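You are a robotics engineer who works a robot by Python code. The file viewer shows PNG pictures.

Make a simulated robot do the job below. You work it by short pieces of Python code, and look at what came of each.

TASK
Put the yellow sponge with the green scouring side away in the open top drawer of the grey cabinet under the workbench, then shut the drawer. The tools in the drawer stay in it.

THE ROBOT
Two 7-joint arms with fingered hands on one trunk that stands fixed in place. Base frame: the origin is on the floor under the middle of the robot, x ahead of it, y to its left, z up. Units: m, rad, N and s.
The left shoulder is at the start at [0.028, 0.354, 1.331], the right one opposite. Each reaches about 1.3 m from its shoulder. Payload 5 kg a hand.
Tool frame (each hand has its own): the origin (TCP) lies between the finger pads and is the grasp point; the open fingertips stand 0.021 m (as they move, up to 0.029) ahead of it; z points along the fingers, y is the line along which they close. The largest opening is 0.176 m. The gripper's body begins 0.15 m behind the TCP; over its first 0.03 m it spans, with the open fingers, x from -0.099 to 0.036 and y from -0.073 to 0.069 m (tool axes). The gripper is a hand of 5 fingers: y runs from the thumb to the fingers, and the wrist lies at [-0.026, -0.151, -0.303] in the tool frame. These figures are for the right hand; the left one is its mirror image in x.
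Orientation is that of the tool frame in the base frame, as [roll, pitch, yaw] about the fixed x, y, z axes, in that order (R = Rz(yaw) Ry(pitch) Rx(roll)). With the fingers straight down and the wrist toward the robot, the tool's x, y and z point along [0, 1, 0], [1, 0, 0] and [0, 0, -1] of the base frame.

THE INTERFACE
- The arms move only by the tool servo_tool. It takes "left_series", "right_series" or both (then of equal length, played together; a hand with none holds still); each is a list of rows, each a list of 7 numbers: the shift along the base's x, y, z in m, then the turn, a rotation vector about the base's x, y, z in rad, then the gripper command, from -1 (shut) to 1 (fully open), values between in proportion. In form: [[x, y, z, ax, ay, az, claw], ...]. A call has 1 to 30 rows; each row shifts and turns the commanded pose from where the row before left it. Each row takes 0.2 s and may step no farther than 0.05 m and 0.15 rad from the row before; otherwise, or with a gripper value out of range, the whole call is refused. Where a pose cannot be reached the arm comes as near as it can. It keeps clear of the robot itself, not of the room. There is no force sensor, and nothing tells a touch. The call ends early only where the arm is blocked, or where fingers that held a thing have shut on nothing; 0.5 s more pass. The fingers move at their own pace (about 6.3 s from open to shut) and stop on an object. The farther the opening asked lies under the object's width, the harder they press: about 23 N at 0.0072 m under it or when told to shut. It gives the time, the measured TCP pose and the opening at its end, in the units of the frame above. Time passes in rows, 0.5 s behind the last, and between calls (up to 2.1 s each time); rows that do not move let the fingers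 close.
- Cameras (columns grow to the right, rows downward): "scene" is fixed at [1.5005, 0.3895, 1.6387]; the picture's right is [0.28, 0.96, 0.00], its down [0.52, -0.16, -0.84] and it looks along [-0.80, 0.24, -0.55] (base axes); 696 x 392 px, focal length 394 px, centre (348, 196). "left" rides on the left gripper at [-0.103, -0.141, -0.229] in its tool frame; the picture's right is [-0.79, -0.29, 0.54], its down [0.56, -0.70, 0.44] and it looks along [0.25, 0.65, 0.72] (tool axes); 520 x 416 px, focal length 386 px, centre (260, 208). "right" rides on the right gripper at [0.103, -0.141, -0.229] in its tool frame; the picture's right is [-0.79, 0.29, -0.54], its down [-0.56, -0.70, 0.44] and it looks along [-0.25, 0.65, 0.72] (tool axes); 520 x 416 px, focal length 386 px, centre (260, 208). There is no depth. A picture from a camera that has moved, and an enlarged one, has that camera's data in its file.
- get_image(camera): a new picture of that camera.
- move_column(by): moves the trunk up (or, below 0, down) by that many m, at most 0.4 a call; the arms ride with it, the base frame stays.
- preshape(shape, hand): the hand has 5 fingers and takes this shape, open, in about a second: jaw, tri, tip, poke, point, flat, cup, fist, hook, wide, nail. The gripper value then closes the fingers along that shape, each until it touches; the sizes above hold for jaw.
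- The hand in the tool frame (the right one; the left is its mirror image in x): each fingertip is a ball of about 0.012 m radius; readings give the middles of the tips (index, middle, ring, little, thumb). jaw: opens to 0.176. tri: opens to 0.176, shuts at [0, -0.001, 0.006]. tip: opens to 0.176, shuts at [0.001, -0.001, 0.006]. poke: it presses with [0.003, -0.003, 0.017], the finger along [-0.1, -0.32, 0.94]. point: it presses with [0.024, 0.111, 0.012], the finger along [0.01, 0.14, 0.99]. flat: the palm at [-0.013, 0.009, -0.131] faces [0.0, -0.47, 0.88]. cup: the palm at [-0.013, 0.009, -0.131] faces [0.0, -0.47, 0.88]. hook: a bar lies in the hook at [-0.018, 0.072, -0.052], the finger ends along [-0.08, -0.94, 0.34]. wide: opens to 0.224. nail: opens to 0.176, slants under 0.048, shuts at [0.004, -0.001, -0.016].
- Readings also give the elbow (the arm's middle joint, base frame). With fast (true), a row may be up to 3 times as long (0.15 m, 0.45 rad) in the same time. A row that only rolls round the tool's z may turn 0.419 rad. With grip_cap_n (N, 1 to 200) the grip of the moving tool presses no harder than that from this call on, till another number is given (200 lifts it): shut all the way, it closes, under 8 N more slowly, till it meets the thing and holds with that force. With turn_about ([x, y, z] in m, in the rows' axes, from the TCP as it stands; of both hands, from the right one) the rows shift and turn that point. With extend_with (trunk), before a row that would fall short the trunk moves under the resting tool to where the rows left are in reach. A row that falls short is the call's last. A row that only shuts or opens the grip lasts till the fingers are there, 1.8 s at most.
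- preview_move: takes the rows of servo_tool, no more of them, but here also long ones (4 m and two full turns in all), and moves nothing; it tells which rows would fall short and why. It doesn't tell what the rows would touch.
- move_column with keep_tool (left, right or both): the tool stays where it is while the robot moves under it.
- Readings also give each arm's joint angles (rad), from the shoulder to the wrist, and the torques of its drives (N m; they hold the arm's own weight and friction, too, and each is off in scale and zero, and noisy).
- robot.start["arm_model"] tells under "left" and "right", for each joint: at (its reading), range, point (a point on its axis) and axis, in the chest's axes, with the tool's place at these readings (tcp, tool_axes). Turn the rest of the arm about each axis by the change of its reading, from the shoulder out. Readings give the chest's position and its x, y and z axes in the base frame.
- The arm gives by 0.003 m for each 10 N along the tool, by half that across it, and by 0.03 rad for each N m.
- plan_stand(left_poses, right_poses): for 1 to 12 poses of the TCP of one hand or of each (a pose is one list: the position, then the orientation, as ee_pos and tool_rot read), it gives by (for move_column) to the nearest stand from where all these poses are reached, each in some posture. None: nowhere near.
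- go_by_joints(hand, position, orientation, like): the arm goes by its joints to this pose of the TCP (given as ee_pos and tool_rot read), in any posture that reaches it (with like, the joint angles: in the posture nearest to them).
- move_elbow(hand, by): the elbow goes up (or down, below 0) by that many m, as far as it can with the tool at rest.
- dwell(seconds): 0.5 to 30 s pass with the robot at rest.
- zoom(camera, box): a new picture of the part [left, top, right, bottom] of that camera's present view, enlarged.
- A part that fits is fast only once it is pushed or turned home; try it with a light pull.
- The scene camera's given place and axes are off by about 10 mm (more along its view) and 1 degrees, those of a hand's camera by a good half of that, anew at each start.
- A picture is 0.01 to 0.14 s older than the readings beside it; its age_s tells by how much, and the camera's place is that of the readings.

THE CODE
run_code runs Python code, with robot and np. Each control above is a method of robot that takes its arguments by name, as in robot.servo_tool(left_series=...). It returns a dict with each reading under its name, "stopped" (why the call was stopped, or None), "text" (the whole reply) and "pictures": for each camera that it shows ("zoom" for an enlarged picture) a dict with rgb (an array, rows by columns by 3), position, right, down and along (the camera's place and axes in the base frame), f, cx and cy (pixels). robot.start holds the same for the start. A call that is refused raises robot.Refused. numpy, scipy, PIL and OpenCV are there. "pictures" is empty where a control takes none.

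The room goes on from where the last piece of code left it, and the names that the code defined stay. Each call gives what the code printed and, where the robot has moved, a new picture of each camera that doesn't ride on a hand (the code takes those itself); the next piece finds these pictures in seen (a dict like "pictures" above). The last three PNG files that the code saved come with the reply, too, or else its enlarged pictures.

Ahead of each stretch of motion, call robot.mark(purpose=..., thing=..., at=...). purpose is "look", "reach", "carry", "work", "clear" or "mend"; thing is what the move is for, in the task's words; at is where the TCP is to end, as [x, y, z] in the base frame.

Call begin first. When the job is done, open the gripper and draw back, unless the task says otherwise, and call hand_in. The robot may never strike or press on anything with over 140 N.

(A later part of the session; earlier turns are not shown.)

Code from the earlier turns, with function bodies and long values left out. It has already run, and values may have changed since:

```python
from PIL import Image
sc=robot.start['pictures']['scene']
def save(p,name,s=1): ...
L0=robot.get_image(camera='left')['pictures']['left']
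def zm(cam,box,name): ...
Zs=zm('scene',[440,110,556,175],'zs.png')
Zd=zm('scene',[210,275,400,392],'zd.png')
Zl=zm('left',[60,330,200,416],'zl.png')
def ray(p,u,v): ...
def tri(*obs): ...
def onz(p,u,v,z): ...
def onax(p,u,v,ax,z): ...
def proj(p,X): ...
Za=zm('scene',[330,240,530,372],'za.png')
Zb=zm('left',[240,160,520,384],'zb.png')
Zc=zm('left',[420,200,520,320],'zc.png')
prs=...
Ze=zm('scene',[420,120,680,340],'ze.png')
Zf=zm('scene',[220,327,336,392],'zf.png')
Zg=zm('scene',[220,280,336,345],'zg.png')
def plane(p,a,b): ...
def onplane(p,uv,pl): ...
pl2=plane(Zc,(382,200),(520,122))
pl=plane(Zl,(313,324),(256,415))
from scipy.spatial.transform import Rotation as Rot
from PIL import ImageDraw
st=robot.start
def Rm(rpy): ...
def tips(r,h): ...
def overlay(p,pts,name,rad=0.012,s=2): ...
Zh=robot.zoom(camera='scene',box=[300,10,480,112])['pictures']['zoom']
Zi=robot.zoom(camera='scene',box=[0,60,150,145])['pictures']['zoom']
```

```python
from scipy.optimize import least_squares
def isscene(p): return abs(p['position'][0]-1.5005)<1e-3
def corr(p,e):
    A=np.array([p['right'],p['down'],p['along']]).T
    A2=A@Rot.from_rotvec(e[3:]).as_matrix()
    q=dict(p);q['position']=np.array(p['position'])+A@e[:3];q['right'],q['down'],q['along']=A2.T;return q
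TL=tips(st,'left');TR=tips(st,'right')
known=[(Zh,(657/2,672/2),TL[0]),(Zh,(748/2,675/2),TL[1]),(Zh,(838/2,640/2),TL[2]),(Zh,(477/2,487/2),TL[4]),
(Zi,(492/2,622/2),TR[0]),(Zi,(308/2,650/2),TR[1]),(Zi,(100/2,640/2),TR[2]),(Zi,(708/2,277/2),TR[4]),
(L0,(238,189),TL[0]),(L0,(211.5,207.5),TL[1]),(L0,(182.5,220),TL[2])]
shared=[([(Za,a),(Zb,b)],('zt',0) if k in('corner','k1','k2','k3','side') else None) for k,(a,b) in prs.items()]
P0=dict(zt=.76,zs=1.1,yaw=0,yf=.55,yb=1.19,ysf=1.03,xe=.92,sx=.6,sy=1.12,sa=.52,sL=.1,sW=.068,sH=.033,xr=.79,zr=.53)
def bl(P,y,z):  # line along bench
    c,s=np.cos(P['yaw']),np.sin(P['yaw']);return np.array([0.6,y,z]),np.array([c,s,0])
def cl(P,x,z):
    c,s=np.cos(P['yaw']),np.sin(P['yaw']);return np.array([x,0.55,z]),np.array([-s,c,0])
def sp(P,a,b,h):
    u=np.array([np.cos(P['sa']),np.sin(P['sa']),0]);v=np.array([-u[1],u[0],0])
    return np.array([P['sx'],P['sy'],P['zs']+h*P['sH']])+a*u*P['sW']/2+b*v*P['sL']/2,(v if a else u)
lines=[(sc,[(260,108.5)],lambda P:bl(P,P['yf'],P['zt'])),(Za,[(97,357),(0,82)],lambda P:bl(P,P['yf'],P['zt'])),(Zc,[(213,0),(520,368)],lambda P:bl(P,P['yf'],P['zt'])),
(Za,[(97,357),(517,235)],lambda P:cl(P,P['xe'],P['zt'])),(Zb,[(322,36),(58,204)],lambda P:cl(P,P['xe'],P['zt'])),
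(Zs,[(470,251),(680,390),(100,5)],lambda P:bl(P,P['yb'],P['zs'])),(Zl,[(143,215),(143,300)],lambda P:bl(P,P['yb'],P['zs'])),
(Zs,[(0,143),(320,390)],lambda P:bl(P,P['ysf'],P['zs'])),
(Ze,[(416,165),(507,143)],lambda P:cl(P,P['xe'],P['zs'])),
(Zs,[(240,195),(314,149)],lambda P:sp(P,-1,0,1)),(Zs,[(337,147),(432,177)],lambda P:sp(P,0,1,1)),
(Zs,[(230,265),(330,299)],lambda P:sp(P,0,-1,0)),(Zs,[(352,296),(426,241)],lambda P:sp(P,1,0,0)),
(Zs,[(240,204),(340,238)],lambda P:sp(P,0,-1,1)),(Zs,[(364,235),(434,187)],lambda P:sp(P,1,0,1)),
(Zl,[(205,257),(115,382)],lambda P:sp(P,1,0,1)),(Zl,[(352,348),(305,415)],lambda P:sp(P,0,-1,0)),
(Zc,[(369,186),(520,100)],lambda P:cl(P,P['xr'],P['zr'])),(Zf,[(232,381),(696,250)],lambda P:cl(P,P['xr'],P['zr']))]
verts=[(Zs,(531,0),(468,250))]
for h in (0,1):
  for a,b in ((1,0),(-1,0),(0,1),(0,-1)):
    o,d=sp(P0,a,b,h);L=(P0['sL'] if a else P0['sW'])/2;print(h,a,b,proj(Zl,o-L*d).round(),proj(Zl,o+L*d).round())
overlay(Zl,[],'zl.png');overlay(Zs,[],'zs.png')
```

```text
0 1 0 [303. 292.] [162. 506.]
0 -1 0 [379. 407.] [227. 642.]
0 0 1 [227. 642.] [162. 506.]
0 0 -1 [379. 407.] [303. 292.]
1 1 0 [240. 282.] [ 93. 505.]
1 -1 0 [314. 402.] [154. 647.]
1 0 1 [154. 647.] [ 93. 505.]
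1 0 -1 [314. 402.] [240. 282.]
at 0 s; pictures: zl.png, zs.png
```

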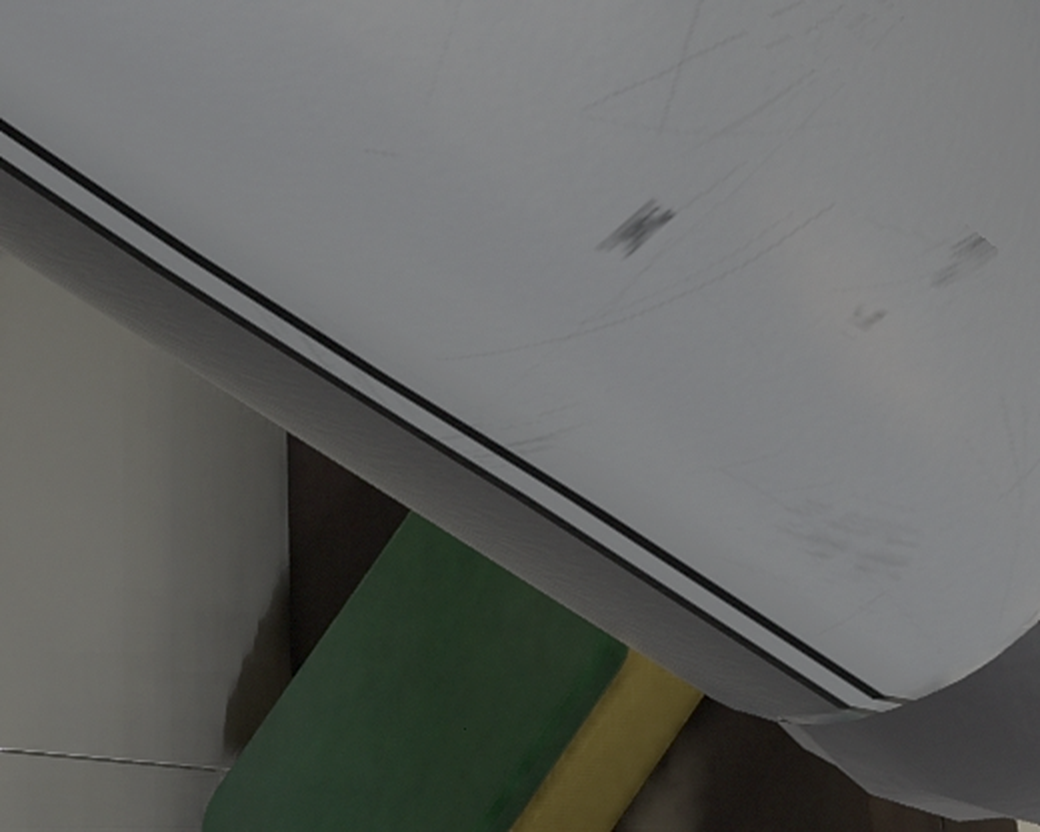

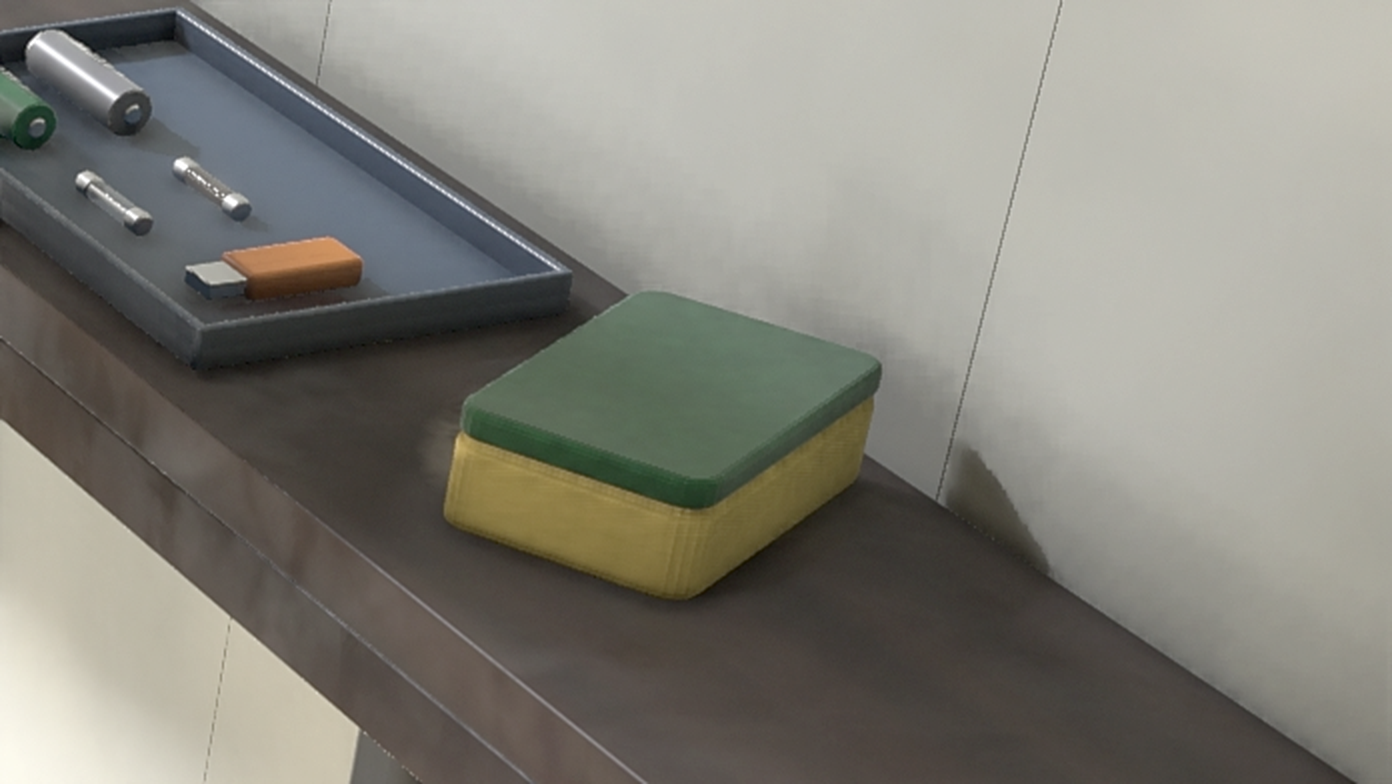

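```python
lines[16]=(Zl,[(352,348),(305,415)],lambda P:sp(P,-1,0,0))
P0['xseam']=0.02
def seam(P):
    o,d=bl(P,P['yb'],P['zs']);return o+d*P['xseam'],np.array([0,0,1.])
lines+= [(Zs,[(530.5,0),(468,249)],seam),(Zl,[(0,375),(113,385)],seam)]
shared.append(([(Zs,(485,222)),(Zl,(112,372))],None))
def solve(verbose=True):
    global ES,EL,P,XS
    keys=list(P0);n=len(keys)
    X0=[tri(*[(p,*uv) for p,uv in ob])[0] for ob,_ in shared]
    x0=np.r_[np.zeros(12),[P0[k] for k in keys],np.ravel(X0)]
    def res(x):
        es,el=x[:6],x[6:12];P=dict(zip(keys,x[12:12+n]));XS=x[12+n:].reshape(-1,3)
        C=lambda p:corr(p,es if isscene(p) else el)
        r=list(es/np.array([.007,.007,.014,.012,.012,.012]))+list(el/np.array([.004,.004,.007,.007,.007,.007]))
        for p,uv,X in known:
            q=C(p);dist=(X-q['position'])@q['along'];r+=list((proj(q,X)-uv)/p['f']*dist/0.002)
        for (ob,c),X in zip(shared,XS):
            for p,uv in ob: r+=list((proj(C(p),X)-uv)/np.hypot(1.2,p['f']*(0.0005 if isscene(p) else 0.0015)))
            if c: r.append((X[2]-P[c[0]]-c[1])/0.0005)
        for p,uvs,fn in lines:
            q=C(p);o,d=fn(P);nn=np.cross(o-q['position'],d);nn/=np.linalg.norm(nn)
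            for uv in uvs: r.append(nn@ray(q,*uv)[1]/np.hypot(1.2/p['f'],0.0005 if isscene(p) else 0.0015))
        return np.array(r)
    s=least_squares(res,x0,loss='soft_l1',x_scale=0.01)
    sd=np.sqrt(np.diag(np.linalg.pinv(s.jac.T@s.jac)))
    ES,EL=s.x[:6],s.x[6:12];P=dict(zip(keys,s.x[12:12+n]));XS=s.x[12+n:].reshape(-1,3)
    if verbose:
        print('es',ES.round(4),'el',EL.round(4));print({k:(round(float(P[k]),4),round(float(e),4)) for k,e in zip(keys,sd[12:])});print(s.fun.round(1))
solve()
C=lambda p:corr(p,ES if isscene(p) else EL)
```

```text
es [-0.0004  0.0004  0.0093 -0.0009  0.0022  0.0137] el [ 0.0021  0.0016  0.0045  0.0033  0.0045 -0.009 ]
{'zt': (0.7627, 0.0037), 'zs': (1.1073, 0.0018), 'yaw': (0.0074, 0.0053), 'yf': (0.5482, 0.0018), 'yb': (1.1646, 0.0028), 'ysf': (1.0142, 0.0033), 'xe': (0.9214, 0.0026), 'sx': (0.626, 0.0024), 'sy': (1.0984, 0.0026), 'sa': (0.4957, 0.0122), 'sL': (0.0912, 0.0022), 'sW': (0.0628, 0.001), 'sH': (0.032, 0.0007), 'xr': (0.7907, 0.0034), 'zr': (0.5373, 0.0059), 'xseam': (0.046, 0.0026)}
[-0.1  0.1  0.7 -0.1  0.2  1.1  0.5  0.4  0.6  0.5  0.6 -1.3  0.2  0.7
  0.  -0.6 -0.4 -0.3  0.1  0.5  0.3  0.3 -0.7 -0.7  0.1 -0.3  0.3  0.5
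 -0.4 -0.1  0.3 -0.1  0.3  0.4  0.3 -0.3  0.3 -0.8 -0.1 -0.1  0.  -0.1
  0.  -0.5  0.1 -0.5  0.1 -0.2  0.1 -0.3  0.1  0.1 -0.   0.1 -0.1 -0.4
  0.3 -0.3  0.4  0.1 -0.2  0.1 -0.5  0.1 -0.   0.1  0.   0.2  0.   0.
  0.1  0.2  0.3  0.3  0.1 -0.1  0.1 -0.2  0.  -0.4  0.1 -0.4  0.1 -0.2
  0.2 -0.4 -0.  -1.2  0.1  1.3 -0.3 -0.5  0.3 -0.5 -0.3  0.1  0.4  0.2
  0.2 -0.2 -0.6  2.8 -1.3  1.2 -0.3 -0.1  0.1 -0.3  0.3 -0.  -0.3  0.3
 -0.6 -0.1  0.5 -0.1  0.  -0.   0.6 -0.1  0.1 -0.2  0.2 -0.9  0.9  0.1
  0.  -0.1 -0. ]
at 0 s; pictures: none, as the robot has not moved
```

```python
zg,zf,zc,zs_,zd=C(Zg),C(Zf),C(Zc),C(Zs),C(Zd)
print('tray',[onz(zs_,*uv,P['zs']) for uv in [(100,186),(287,155)]])
print('rails',[onz(zg,*uv,P['zr']) for uv in [(168,170),(600,69)]],[onz(zf,*uv,P['zr']) for uv in [(232,381),(696,250)]])
pl2=plane(zc,(382,200),(520,122));print('near wall top',[onplane(zf,uv,pl2) for uv in [(310,385),(696,277)]])
for z in (.50,.51,.52):
    w=onz(zg,196,203,z);f=onax(zg,222,318,0,w[0]);print(z,'far wall inner',w,onz(zg,611,102,z),'floor',f)
    print('  near floor edge',[onz(zc,*uv,f[2]) for uv in [(420,243),(520,190)]])
zfl=0.405
for n,p,uvs in [('pliers',zg,[(363,304),(374,358),(640,255)]),('driver',zf,[(355,132),(375,163),(527,100),(690,62)]),('hex',zf,[(472,221),(622,178),(612,129)])]:
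    print(n,[onz(p,*uv,zfl+0.005) for uv in uvs])
for z in(.54,.55,.56,.57): print('front top',z,onz(zg,117,62,z),onz(zg,144,58,z),onz(zf,183,390,z),onz(zf,217,384,z))
print('knob',onax(zf,128,193,0,0.63),onax(zf,112,193,0,0.63))
print('base',[onz(C(sc),*uv,0.2) for uv in [(237,252),(245,340)]],[onz(C(sc),*uv,0.35) for uv in [(216,238),(219,335),(126,355)]])
def grot(yaw,t,lean=0):
    # closing axis heading yaw (deg), tilt t about the closing axis, lean about tool x
    a=np.radians(yaw);y=np.array([np.cos(a),np.sin(a),0]);x=np.array([-y[1],y[0],0]);z=np.array([0,0,-1.])
    R=np.array([x,y,z]).T
    return R@Rot.from_euler('y',t,degrees=True).as_matrix()@Rot.from_euler('x',lean,degrees=True).as_matrix()
def pose(p,R): return list(map(float,p))+list(map(float,Rot.from_matrix(R).as_euler('xyz')))
print(grot(28,20).round(2))
for t in (15,25):
  print(robot.plan_stand(left_poses=[pose([.63,1.09,1.13],grot(28,t))])['text'])
  print(robot.plan_stand(left_poses=[pose([.70,.45,.43],grot(0,t))])['text'])
  print(robot.plan_stand(left_poses=[pose([.63,1.09,1.13],grot(28,t)),pose([.70,.45,.43],grot(0,t))])['text'])
```

```text
tray [array([0.5272, 1.0322, 1.1073]), array([0.5243, 1.1444, 1.1073])]
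rails [array([0.4723, 0.3208, 0.5373]), array([0.472 , 0.5838, 0.5373])] [array([0.7913, 0.3231, 0.5373]), array([0.7917, 0.5562, 0.5373])]
near wall top [array([0.789 , 0.3582, 0.5123]), array([0.7878, 0.5565, 0.5082])]
0.5 far wall inner [0.4685 0.3323 0.5   ] [0.4663 0.5904 0.5   ] floor [0.4685 0.3333 0.3925]
  near floor edge [array([0.7878, 0.5011, 0.3925]), array([0.7874, 0.4211, 0.3925])]
0.51 far wall inner [0.4776 0.3328 0.51  ] [0.4754 0.5886 0.51  ] floor [0.4776 0.3338 0.4035]
  near floor edge [array([0.7841, 0.5025, 0.4035]), array([0.7838, 0.4233, 0.4035])]
0.52 far wall inner [0.4866 0.3333 0.52  ] [0.4845 0.5868 0.52  ] floor [0.4866 0.3343 0.4144]
  near floor edge [array([0.7805, 0.5038, 0.4144]), array([0.7802, 0.4254, 0.4144])]
pliers [array([0.4989, 0.4192, 0.41  ]), array([0.5404, 0.4194, 0.41  ]), array([0.5146, 0.5931, 0.41  ])]
driver [array([0.5753, 0.4025, 0.41  ]), array([0.5998, 0.4105, 0.41  ]), array([0.5843, 0.5049, 0.41  ]), array([0.5878, 0.6058, 0.41  ])]
hex [array([0.6541, 0.4577, 0.41  ]), array([0.6529, 0.5466, 0.41  ]), array([0.6192, 0.5489, 0.41  ])]
front top 0.54 [0.378  0.2984 0.54  ] [0.3797 0.3147 0.54  ] [0.7906 0.3002 0.54  ] [0.7924 0.3162 0.54  ]
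front top 0.55 [0.3882 0.2993 0.55  ] [0.3899 0.3154 0.55  ] [0.797  0.3011 0.55  ] [0.7988 0.3169 0.55  ]
front top 0.56 [0.3984 0.3001 0.56  ] [0.4001 0.3161 0.56  ] [0.8034 0.3019 0.56  ] [0.8052 0.3176 0.56  ]
front top 0.57 [0.4086 0.3009 0.57  ] [0.4103 0.3168 0.57  ] [0.8099 0.3027 0.57  ] [0.8117 0.3183 0.57  ]
knob [0.63   0.2772 0.4816] [0.63   0.2692 0.4851]
base [array([-0.2604,  0.2767,  0.2   ]), array([0.3313, 0.2712, 0.2   ])] [array([-0.2212,  0.1927,  0.35  ]), array([0.3992, 0.1891, 0.35  ]), array([ 0.3867, -0.1435,  0.35  ])]
[[-0.44  0.88 -0.16]
 [ 0.83  0.47  0.3 ]
 [ 0.34  0.   -0.94]]
by: 0.0
by: -0.1
by: -0.1
by: 0.0
by: -0.1
by: -0.1
at 0 s; pictures: scene
```

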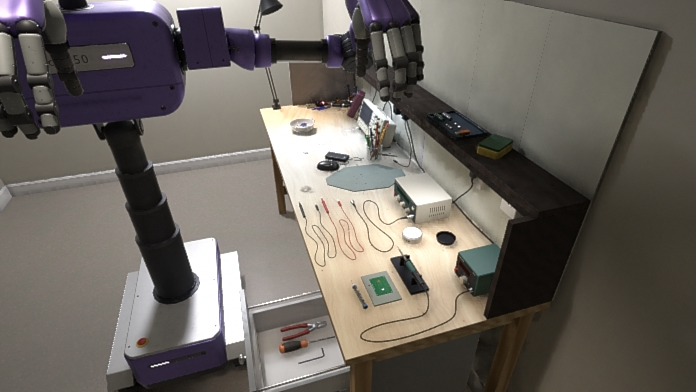

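```python
robot.mark(purpose='reach',thing='yellow sponge with the green scouring side',at=[0.632,1.087,1.13])
r=robot.preshape(shape='tri',hand='left');print(r['text'])
Zh2=robot.zoom(camera='scene',box=[290,0,490,112])['pictures']['zoom']
L1=robot.get_image(camera='left')['pictures']['left']
overlay(C(Zh2),tips(r,'left'),'zh.png');overlay(C(L1),tips(r,'left'),'l1.png')
```

```text
clock: 0.9
left_ee_pos: [0.5444, 0.7517, 1.321]
left_tool_rot: [-3.139, -0.001, 1.58]
left_width: 0.1738
left_shape: tri
left_fingertips: [[-0.0159, 0.0992, 0.0056], [0.0144, 0.1002, 0.0067], [0.0446, -0.0127, -0.0932], [0.0644, -0.016, -0.0981], [-0.0006, -0.1017, 0.0036]]
left_joint angles: [0.269, 1.424, 0.586, 1.899, 1.487, -1.768, 0.257]
left_joint torques: [31.85, 49.6, 27.4, 4.16, -2.41, 5.73, 0.03]
left_elbow: [0.0699, 0.8512, 1.2864]
right_ee_pos: [0.657, 0.0861, 1.3781]
right_tool_rot: [3.141, 0.001, 1.569]
right_width: 0.1758
right_shape: jaw
right_fingertips: [[0.0112, 0.1005, 0.0061], [-0.0197, 0.0997, 0.0055], [-0.0479, 0.1011, 0.0], [-0.0755, 0.0979, -0.0323], [0.0002, -0.1011, 0.004]]
right_joint angles: [2.135, 0.147, -1.412, 1.635, -1.691, 1.719, -1.672]
right_joint torques: [84.03, 7.96, 28.75, -9.51, -4.77, -1.69, 0.27]
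right_elbow: [0.4533, -0.3909, 1.5897]
trunk travel left (down, up): [-0.489, 0.312]
chest position: [0.0278, -0.0002, 1.3306]
chest axes: [[0.9989, 0.0, -0.0472], [0.0, 1.0, -0.0001], [0.0472, 0.0001, 0.9989]]
at 1 s; pictures: scene, zh.png, l1.png
```

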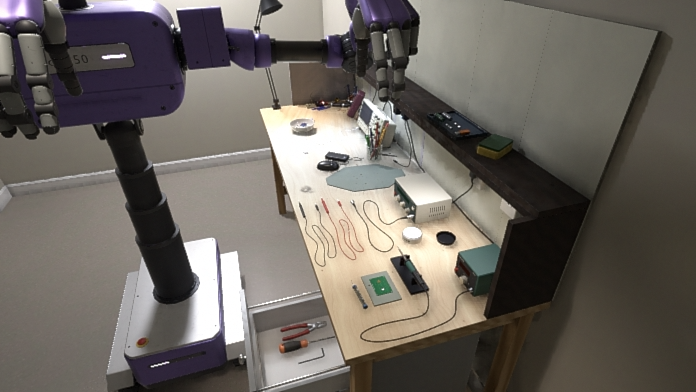

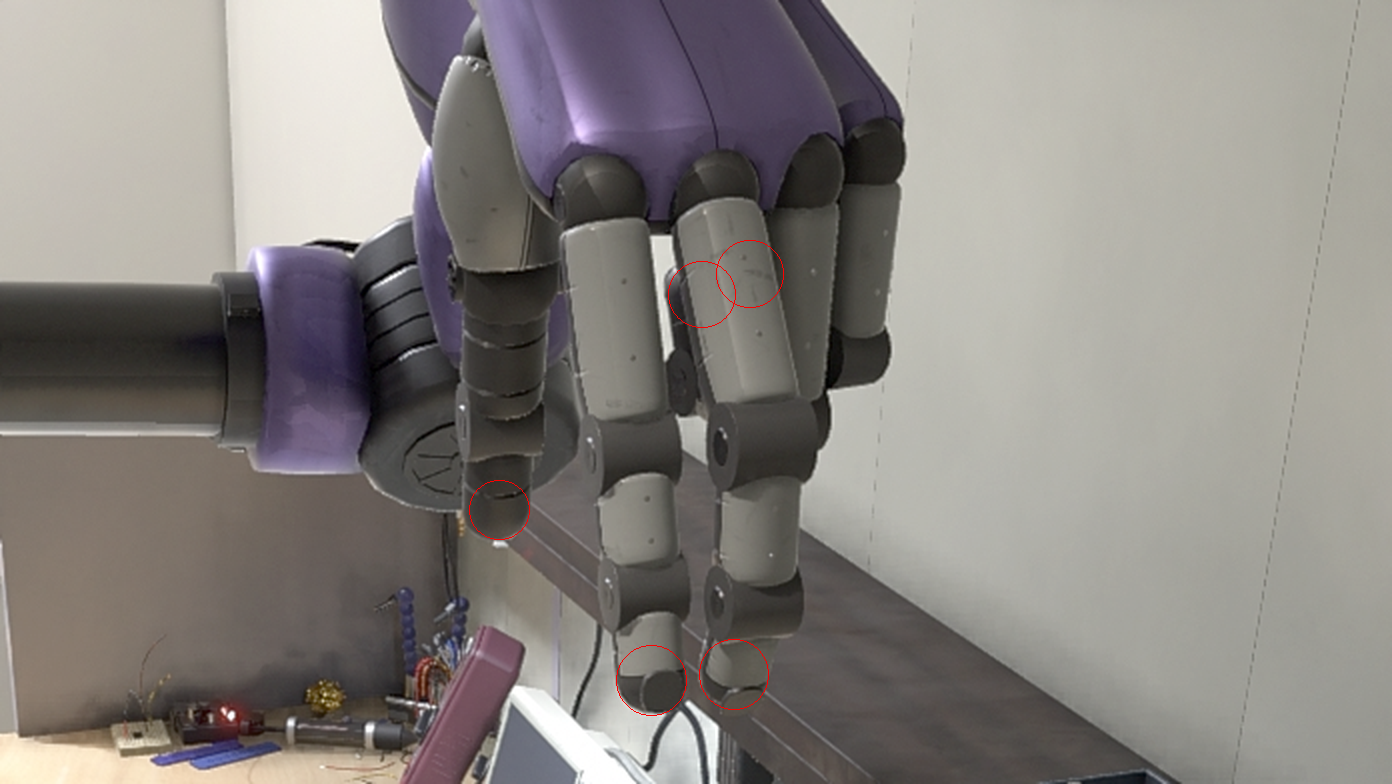

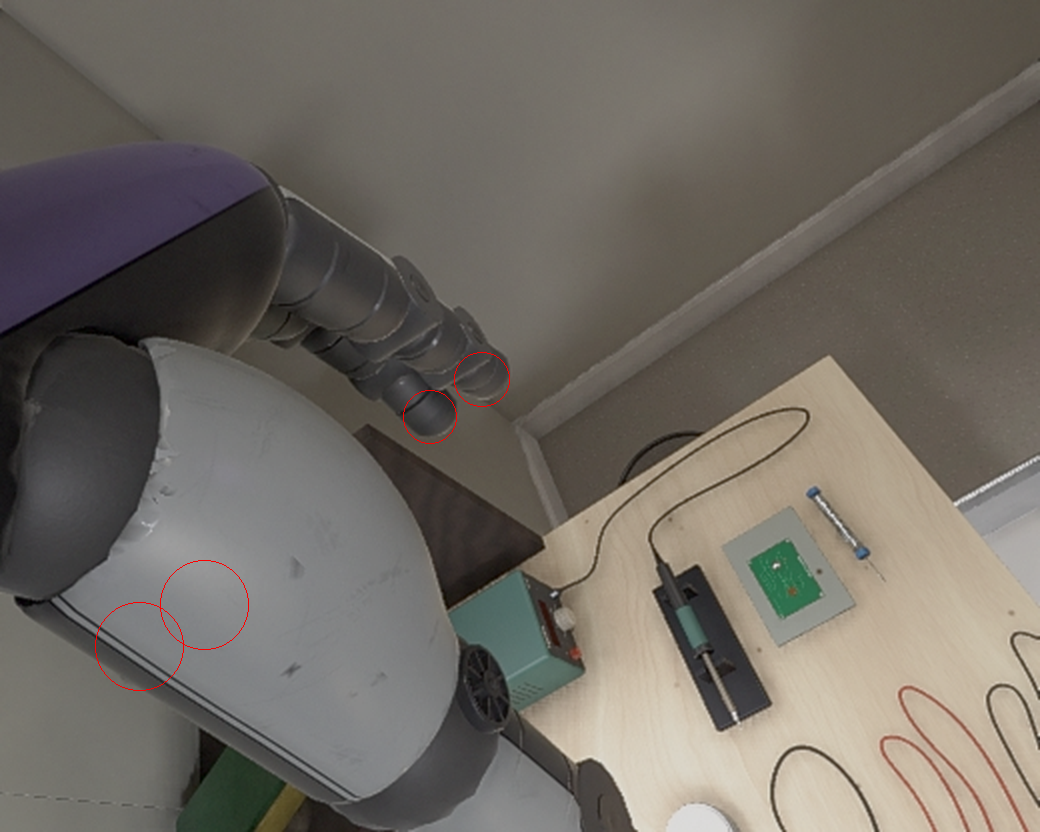

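```python
r1=r
Rt=Rm(r['left_tool_rot']);pt=np.array(r['left_ee_pos'])
for n,uv,ys in [('iMCP',(600,190),(.04,.05)),('mMCP',(718,188),(.04,.05)),('rMCP',(808,170),(.035,.045)),('lMCP',(872,150),(.03,.04,.05)),('lPIP',(860,358),(.02,.035,.05)),('rPIP',(795,420),(.035,.05)),('iPIP',(632,448),(.08,.09))]:
    print(n,[((onax(C(Zh2),uv[0]/2,uv[1]/2,0,pt[0]+y)-pt)@Rt).round(3) for y in ys])
am=st['arm_model']['left']
def fk(q,chest=None):
    cp=np.array((chest or r)['chest position']);CA=np.array((chest or r)['chest axes']).T
    R=np.eye(3);t=np.zeros(3);pts=[]
    for i in range(7):
        p=np.array(am['point'][i]);a=np.array(am['axis'][i]);a=a/np.linalg.norm(a);pts.append(R@p+t)
        Ri=Rot.from_rotvec(a*(q[i]-am['at'][i])).as_matrix();t=R@(p-Ri@p)+t;R=R@Ri
    return cp+CA@(R@am['tcp']+t),CA@R@np.array(am['tool_axes']).T,cp+np.array(pts)@CA.T
print(fk(r['left_joint angles']))
print((fk(r['left_joint angles'])[2]-pt)@Rt)
def rows_to(p0,R0,p1,R1,g): return [list(map(float,np.r_[np.array(p1)-p0,Rot.from_matrix(R1@R0.T).as_rotvec(),g]))]
pv=robot.preview_move(left_series=rows_to(pt,Rt,[.64,1.06,1.21],grot(28,20),0.1)+[[-.008,.027,-.08,0,0,0,.1]]);print(pv)
```

```text
iMCP [array([-0.016,  0.039, -0.141]), array([-0.02 ,  0.049, -0.143])]
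mMCP [array([ 0.026,  0.04 , -0.139]), array([ 0.021,  0.05 , -0.141])]
rMCP [array([ 0.061,  0.035, -0.142]), array([ 0.056,  0.045, -0.144])]
lMCP [array([ 0.086,  0.03 , -0.146]), array([ 0.081,  0.04 , -0.147]), array([ 0.076,  0.05 , -0.149])]
lPIP [array([ 0.093,  0.021, -0.075]), array([ 0.085,  0.036, -0.079]), array([ 0.078,  0.051, -0.082])]
rPIP [array([ 0.062,  0.035, -0.059]), array([ 0.055,  0.05 , -0.063])]
iPIP [array([-0.018,  0.08 , -0.068]), array([-0.022,  0.09 , -0.07 ])]
(array([0.52684506, 0.74980464, 1.32695132]), array([[-1.14707235e-02,  9.99866307e-01,  1.05391411e-02],
       [ 9.99950871e-01,  1.14609893e-02,  7.26478927e-04],
       [ 5.59249303e-04,  1.05463704e-02, -9.99914940e-01]]), array([[0.02869901, 0.2679    , 1.33053071],
       [0.02869906, 0.3537    , 1.33052213],
       [0.03383094, 0.50181072, 1.30918669],
       [0.07089735, 0.85047858, 1.28620422],
       [0.17371853, 0.85012844, 1.39812657],
       [0.37257209, 0.77416007, 1.62801664],
       [0.40611975, 0.77457487, 1.5844708 ]]))
[[-0.47902346 -0.52015603 -0.00866118]
 [-0.39322715 -0.51936607 -0.00856885]
 [-0.24519134 -0.51281559  0.01289772]
 [ 0.10309745 -0.47248142  0.036124  ]
 [ 0.10191293 -0.36995833 -0.07606578]
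 [ 0.02434755 -0.17240927 -0.30654648]
 [ 0.02441003 -0.13874643 -0.26308769]]
{'stopped': None, 'text': 'every row is in reach\nleft fingertips at the last pose, as now bent (base frame): [[0.724, 1.121, 1.119], [0.712, 1.146, 1.128], [0.615, 1.087, 1.233], [0.604, 1.1, 1.245], [0.541, 1.039, 1.126]]', 'every row is in reach': '', 'left fingertips at the last pose, as now bent (base frame)': [[0.724, 1.121, 1.119], [0.712, 1.146, 1.128], [0.615, 1.087, 1.233], [0.604, 1.1, 1.245], [0.541, 1.039, 1.126]], 'pictures': {}}
at 1 s; pictures: scene
```

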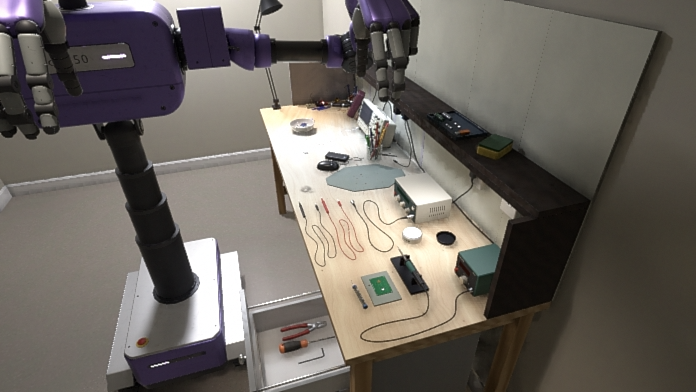

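```python
def seg(a,b,r,n=5): return [list(np.array(a)+(np.array(b)-a)*s)+[r] for s in np.linspace(0,1,n)]
def hand(w):
    h=w/2+.012;S=[];N=[]
    def add(n,l): S.extend(l);N.extend([n]*len(l))
    for n,x,xm in(('index',-.016,-.018),('middle',.0145,.023)):
        add(n+'tip',[[x,h,.007,.012]]);add(n,seg([x,h+.012,-.02],[xm,.066+.3*h,-.068],.015)+seg([xm,.066+.3*h,-.068],[xm,.045,-.142],.018))
    add('ring',seg([.058,.04,-.06],[.058,.04,-.143],.015)+seg([.058,.04,-.06],[.048,0,-.06],.013))
    add('little',seg([.088,.03,-.077],[.086,.03,-.146],.014)+seg([.088,.03,-.077],[.072,-.005,-.075],.012))
    add('thumbtip',[[0,-h,.004,.012]]);add('thumb',seg([0,-h-.006,-.02],[-.005,-.035-.5*h,-.08],.016)+seg([-.005,-.035-.5*h,-.08],[-.008,-.05,-.17],.028))
    add('palm',seg([-.012,.04,-.15],[0,-.05,-.2],.03)+seg([.075,.025,-.15],[.05,-.05,-.2],.028))
    add('flange',seg([.025,-.06,-.2],[.025,-.139,-.263],.05))
    add('wrist',seg([.025,-.139,-.263],[.025,-.172,-.306],.06))
    add('cam',[[-.103,-.141,-.229,.03]]+seg([-.103,-.141,-.229],[.025,-.1,-.23],.015))
    return np.array(S),N
def boxd(X,lo,hi):
    d=np.maximum(np.array(lo)-X,X-np.array(hi));return np.linalg.norm(np.maximum(d,0),axis=1)+np.minimum(d.max(1),0)
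OB={'wall':([-1,1.165,.7],[.93,1.3,1.7]),'tray':([.3,1.03,1.1],[.527,1.145,1.123]),'bench':([-.92,.548,.72],[.922,1.2,.763]),
'front':([.43,.302,.37],[.835,.32,.6]),'frontin':([.47,.32,.39],[.79,.334,.51]),'near':([.784,.32,.39],[.797,.8,.542]),'far':([.466,.32,.39],[.478,.8,.542]),'cab':([.42,.60,0],[.845,1.1,.64])}
def clear(p,R,w,ob=None):
    S,N=hand(w);X=np.array(p)+S[:,:3]@R.T;out=[]
    for k,(lo,hi) in (ob or OB).items():
        d=boxd(X,lo,hi)-S[:,3];i=d.argmin();out.append((round(float(d[i]),4),k,N[i]))
    return sorted(out)
u=np.array([np.cos(P['sa']),np.sin(P['sa']),0]);v=np.array([-u[1],u[0],0])
for t in(15,20,25):
  for off in(.015,.02):
    print(t,off,clear(np.array([P['sx'],P['sy'],1.133])-off*v,grot(26,t),.095)[:2])
for t in (10,15,20,25):
    best=max(((clear([x,y,.43],grot(a,t),.08)[0][0],x,y,a) for x in np.arange(.66,.73,.01) for y in np.arange(.40,.52,.01) for a in range(-50,21,10)))
    print(t,best,clear([best[1],best[2],.43],grot(best[3],t),.08)[:4])
```

```text
15 0.015 [(-0.0058, 'wall', 'little'), (0.0406, 'tray', 'thumbtip')]
15 0.02 [(-0.0014, 'wall', 'little'), (0.0429, 'tray', 'thumbtip')]
20 0.015 [(0.002, 'wall', 'little'), (0.0404, 'tray', 'thumbtip')]
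20 0.02 [(0.0064, 'wall', 'little'), (0.0428, 'tray', 'thumbtip')]
25 0.015 [(0.0102, 'wall', 'little'), (0.0403, 'tray', 'thumbtip')]
25 0.02 [(0.0146, 'wall', 'little'), (0.0427, 'tray', 'thumbtip')]
10 (0.0205, np.float64(0.66), np.float64(0.43000000000000005), 10) [(0.0205, 'near', 'index'), (0.0218, 'front', 'cam'), (0.0379, 'frontin', 'thumb'), (0.0786, 'cab', 'little')]
15 (0.0196, np.float64(0.66), np.float64(0.43000000000000005), 10) [(0.0196, 'near', 'index'), (0.0224, 'front', 'thumb'), (0.029, 'frontin', 'thumb'), (0.0867, 'cab', 'little')]
20 (0.0199, np.float64(0.67), np.float64(0.45000000000000007), -30) [(0.0199, 'front', 'cam'), (0.0215, 'frontin', 'index'), (0.0223, 'bench', 'wrist'), (0.0262, 'near', 'middle')]
25 (0.0244, np.float64(0.66), np.float64(0.4700000000000001), -30) [(0.0244, 'bench', 'wrist'), (0.0258, 'front', 'cam'), (0.0269, 'far', 'cam'), (0.0343, 'frontin', 'index')]
at 1 s; pictures: none, as the robot has not moved
```

```python
from scipy.spatial.transform import Slerp
from scipy.interpolate import PchipInterpolator
def gv(w): return float(np.clip(2*w/0.176-1,-1,1))
def cur(): return np.array(r['left_ee_pos']),Rm(r['left_tool_rot'])
def path(wps,n,g,ts=None,ease=True,start=None):
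    p0,R0=start or cur();ps=np.array([p0]+[w[0] for w in wps]);Rs=Rot.from_matrix([R0]+[w[1] for w in wps])
    if ts is None:
        d=np.hypot(np.linalg.norm(np.diff(ps,axis=0),axis=1),(Rs[1:]*Rs[:-1].inv()).magnitude()/3);ts=np.r_[0,np.cumsum(d)]/d.sum()
    s=np.linspace(0,1,n+1)
    if ease:
        vv=np.minimum(1,np.minimum(np.arange(n)+.7,n-np.arange(n)-.3)/max(1,min(4,n/3)));s=np.r_[0,np.cumsum(vv)]/vv.sum()
    s=np.clip(s,0,ts[-1]);pp=PchipInterpolator(ts,ps)(s);RR=Slerp(ts,Rs)(s)
    gs=np.broadcast_to(g,(n,))
    return [list(map(float,np.r_[pp[i+1]-pp[i],(RR[i+1]*RR[i].inv()).as_rotvec(),gs[i]])) for i in range(n)]
def show():
    print('stopped',r['stopped'])
    for k in('clock','left_ee_pos','left_tool_rot','left_width','left_fingertips','left_joint angles','left_joint torques','left_elbow','chest position'): print(k,r[k])
def go(rows,**kw):
    global r
    r=robot.servo_tool(left_series=rows,**kw);show();return r
Rg=grot(27,25);pg=np.array([P['sx'],P['sy'],1.135])-0.017*v;pre=pg-0.07*Rg[:,2]
rows=path([(np.array([.625,.96,1.275]),grot(21,20)),(pre,Rg)],16,gv(.10))
pv=robot.preview_move(left_series=rows);print(pv['text'],pre)
if 'every row is in reach' in pv['text']:
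    robot.mark(purpose='reach',thing='yellow sponge with the green scouring side',at=pg.tolist())
    go(rows)
    L2=robot.get_image(camera='left')['pictures']['left'];r2=r
    Z2=robot.zoom(camera='scene',box=[420,85,570,170])['pictures']['zoom']
    Z2b=robot.zoom(camera='scene',box=[270,0,570,170])['pictures']['zoom']
    overlay(C(L2),tips(r,'left'),'l2.png');overlay(C(Z2),tips(r,'left'),'z2.png');overlay(C(Z2b),[L2['position']],'z2b.png',rad=.03)
```

```text
every row is in reach
left fingertips at the last pose, as now bent (base frame): [[0.74, 1.09, 1.187], [0.729, 1.115, 1.198], [0.635, 1.049, 1.302], [0.624, 1.062, 1.315], [0.556, 1.011, 1.194]] [0.64751928 1.05706547 1.19844155]
stopped None
clock 5.4
left_ee_pos [0.6467, 1.0549, 1.1964]
left_tool_rot [-3.14, -0.434, 2.035]
left_width 0.1001
left_fingertips [[-0.0153, 0.0622, 0.0067], [0.0155, 0.063, 0.0075], [0.0432, -0.0121, -0.0965], [0.0626, -0.0147, -0.1089], [0.0005, -0.0639, 0.0043]]
left_joint angles [-0.152, 1.773, 0.284, 1.475, 1.131, -1.229, 0.361]
left_joint torques [40.16, 62.83, 35.84, -1.22, -5.47, 3.85, 0.2]
left_elbow [0.0845, 0.8421, 1.4323]
chest position [0.0277, 0.0, 1.3301]
at 5 s; pictures: scene, l2.png, z2.png, z2b.png
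```

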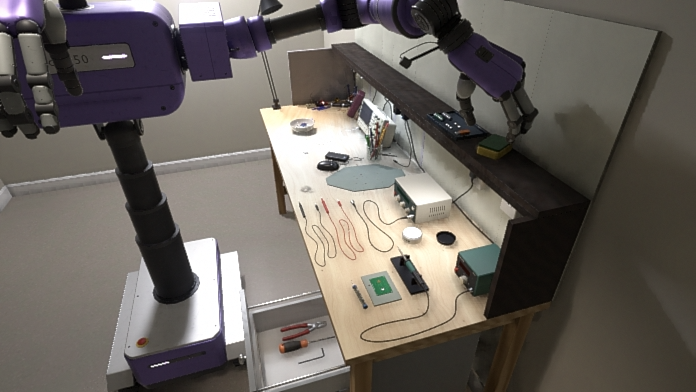

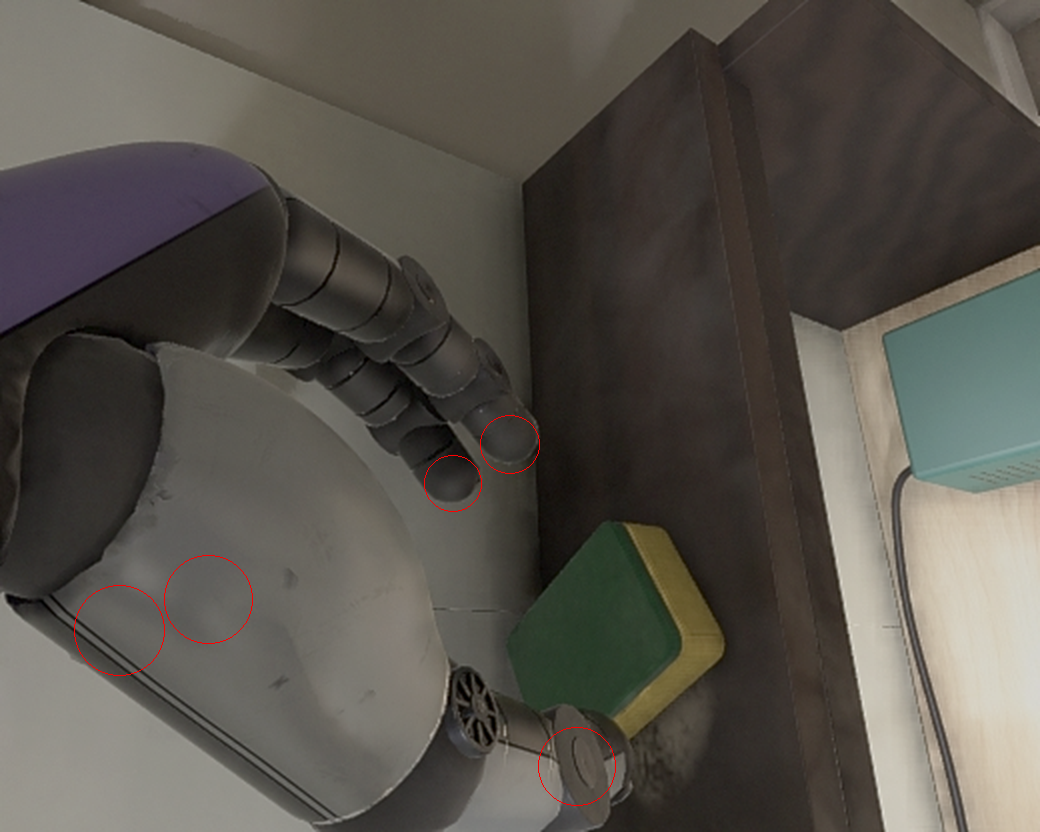

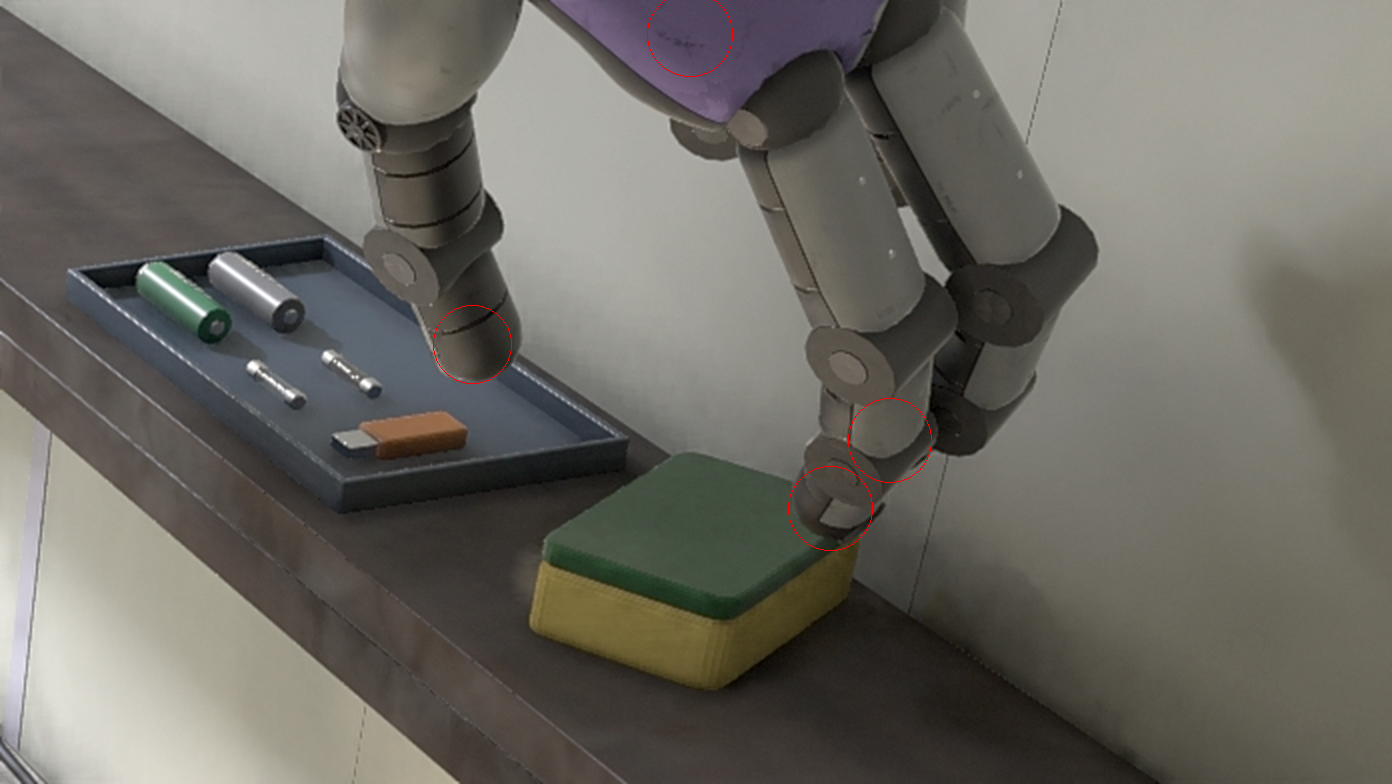

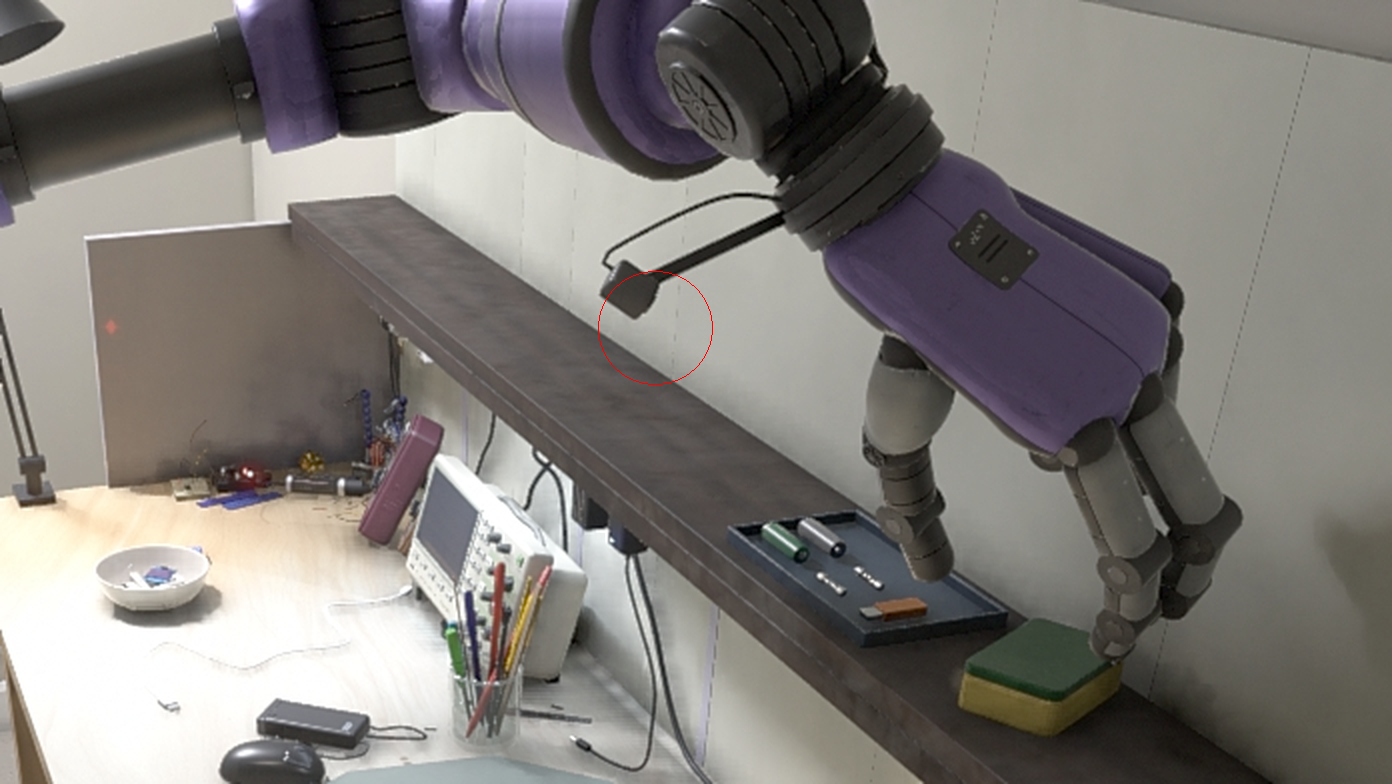

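```python
h2=lambda l:[(a/2,b/2) for a,b in l]
lines+=[(L2,h2([(523,186),(541,590)]),lambda P:bl(P,P['yb'],P['zs'])),(L2,h2([(692,30),(818,830)]),lambda P:bl(P,P['ysf'],P['zs'])),(L2,h2([(523,184),(692,29)]),lambda P:cl(P,P['xe'],P['zs'])),
(L2,h2([(597,528),(514,630)]),lambda P:sp(P,1,0,1)),(L2,h2([(668,534),(721,634)]),lambda P:sp(P,0,-1,0)),(L2,h2([(718,660),(635,735)]),lambda P:sp(P,-1,0,0)),(L2,h2([(510,660),(520,692)]),lambda P:sp(P,0,1,1)),(L2,h2([(435,608),(520,612)]),seam)]
T2=tips(r2,'left')
known+=[(Z2,(477/2,340/2),T2[4]),(Z2,(832/2,503/2),T2[0]),(L2,(510/2,438/2),T2[0]),(L2,(452/2,476/2),T2[1])]
solve()
def boxov(p,name,extra=[]):
    q=C(p);overlay(q,extra,name);im=Image.open(name);d=ImageDraw.Draw(im)
    for h in(0,1):
        c=[tuple(proj(q,sp(P,a,b,h)[0])*2) for a,b in((1,1),(1,-1),(-1,-1),(-1,1),(1,1))];d.line(c,fill=(0,255,255))
    im.save(name)
Zl2=robot.zoom(camera='left',box=[220,240,400,384])['pictures']['zoom']
u=np.array([np.cos(P['sa']),np.sin(P['sa']),0]);v=np.array([-u[1],u[0],0])
pg=np.array([P['sx'],P['sy'],P['zs']+.028])-0.017*v
Tg=pg+np.array(r['left_fingertips'])[[0,1,4]]@Rg.T;print(pg,Tg)
boxov(Zl2,'a.png',Tg);boxov(Z2,'b.png',Tg)
S,N=hand(.1);p_,R_=cur();X=p_+S[:,:3]@R_.T
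overlay(C(Z2b),[],'c.png');im=Image.open('c.png');d=ImageDraw.Draw(im);q=C(Z2b)
for x,s in zip(X,S):
    a,b=proj(q,x)*2;rr=2*s[3]*q['f']/((x-q['position'])@q['along']);d.ellipse([a-rr,b-rr,a+rr,b+rr],outline=(255,0,0))
im.save('c.png')
```

```text
es [-0.0029  0.0025  0.0106  0.0005  0.0034  0.0175] el [-0.0012  0.0065  0.0078  0.0151  0.0114 -0.0059]
{'zt': (0.7655, 0.0036), 'zs': (1.1076, 0.0013), 'yaw': (0.0016, 0.0038), 'yf': (0.5467, 0.0016), 'yb': (1.1599, 0.0018), 'ysf': (1.0113, 0.0016), 'xe': (0.9223, 0.0027), 'sx': (0.6305, 0.0013), 'sy': (1.094, 0.0016), 'sa': (0.4924, 0.0105), 'sL': (0.0911, 0.0016), 'sW': (0.0627, 0.0009), 'sH': (0.0318, 0.0007), 'xr': (0.792, 0.0035), 'zr': (0.5414, 0.0058), 'xseam': (0.0514, 0.0014)}
[-0.4  0.4  0.8  0.   0.3  1.5 -0.3  1.6  1.1  2.2  1.6 -0.8  0.5 -0.
  0.3 -1.4 -0.1 -1.1  0.1  0.   0.2  0.4 -0.8 -0.5 -0.1 -0.1  0.1  0.9
 -0.1 -0.6  0.5 -0.5  0.3  0.2 -0.4 -0.4  0.3 -0.5  0.5  0.9  0.6  1.2
  0.  -0.3 -0.2 -0.6 -0.2  0.2 -0.   0.2 -0.1 -0.2  0.  -0.2  0.1 -0.2
  0.  -0.2  0.1  0.1 -0.   0.2 -0.1  0.1  0.   0.1 -0.1  0.  -0.3  0.2
 -0.6  0.3  0.1  0.1  0.   0.2  0.1  0.   0.   0.3  0.2  0.6  0.2 -0.1
  0.  -0.1  0.   0.1 -0.   0.1 -0.  -0.3  0.4 -0.7 -0.1 -0.7 -0.   1.8
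  0.1 -1.3  0.4 -0.8 -0.5  0.2  0.2  0.1  0.1  0.  -0.4  3.1 -0.9  1.
 -0.5  0.   0.2 -0.4  0.3 -0.3 -0.5  0.3 -0.5 -0.5  0.2  0.   0.1 -0.3
  0.3  0.1  0.3 -0.1  0.1 -0.8  0.8  0.3 -0.2 -0.8 -0.4  0.4  0.4 -0.4
  0.2  0.4 -0.   0.3 -0.4  0.9  0.1 -0.3 -0.3  0.1 -0.1  0.5  0.5]
[0.63855538 1.07903596 1.13555631] [[0.69898576 1.09744194 1.12301799]
 [0.68687225 1.12297818 1.13530959]
 [0.58058932 1.05204892 1.1318705 ]]
at 5 s; pictures: a.png, b.png, c.png
```

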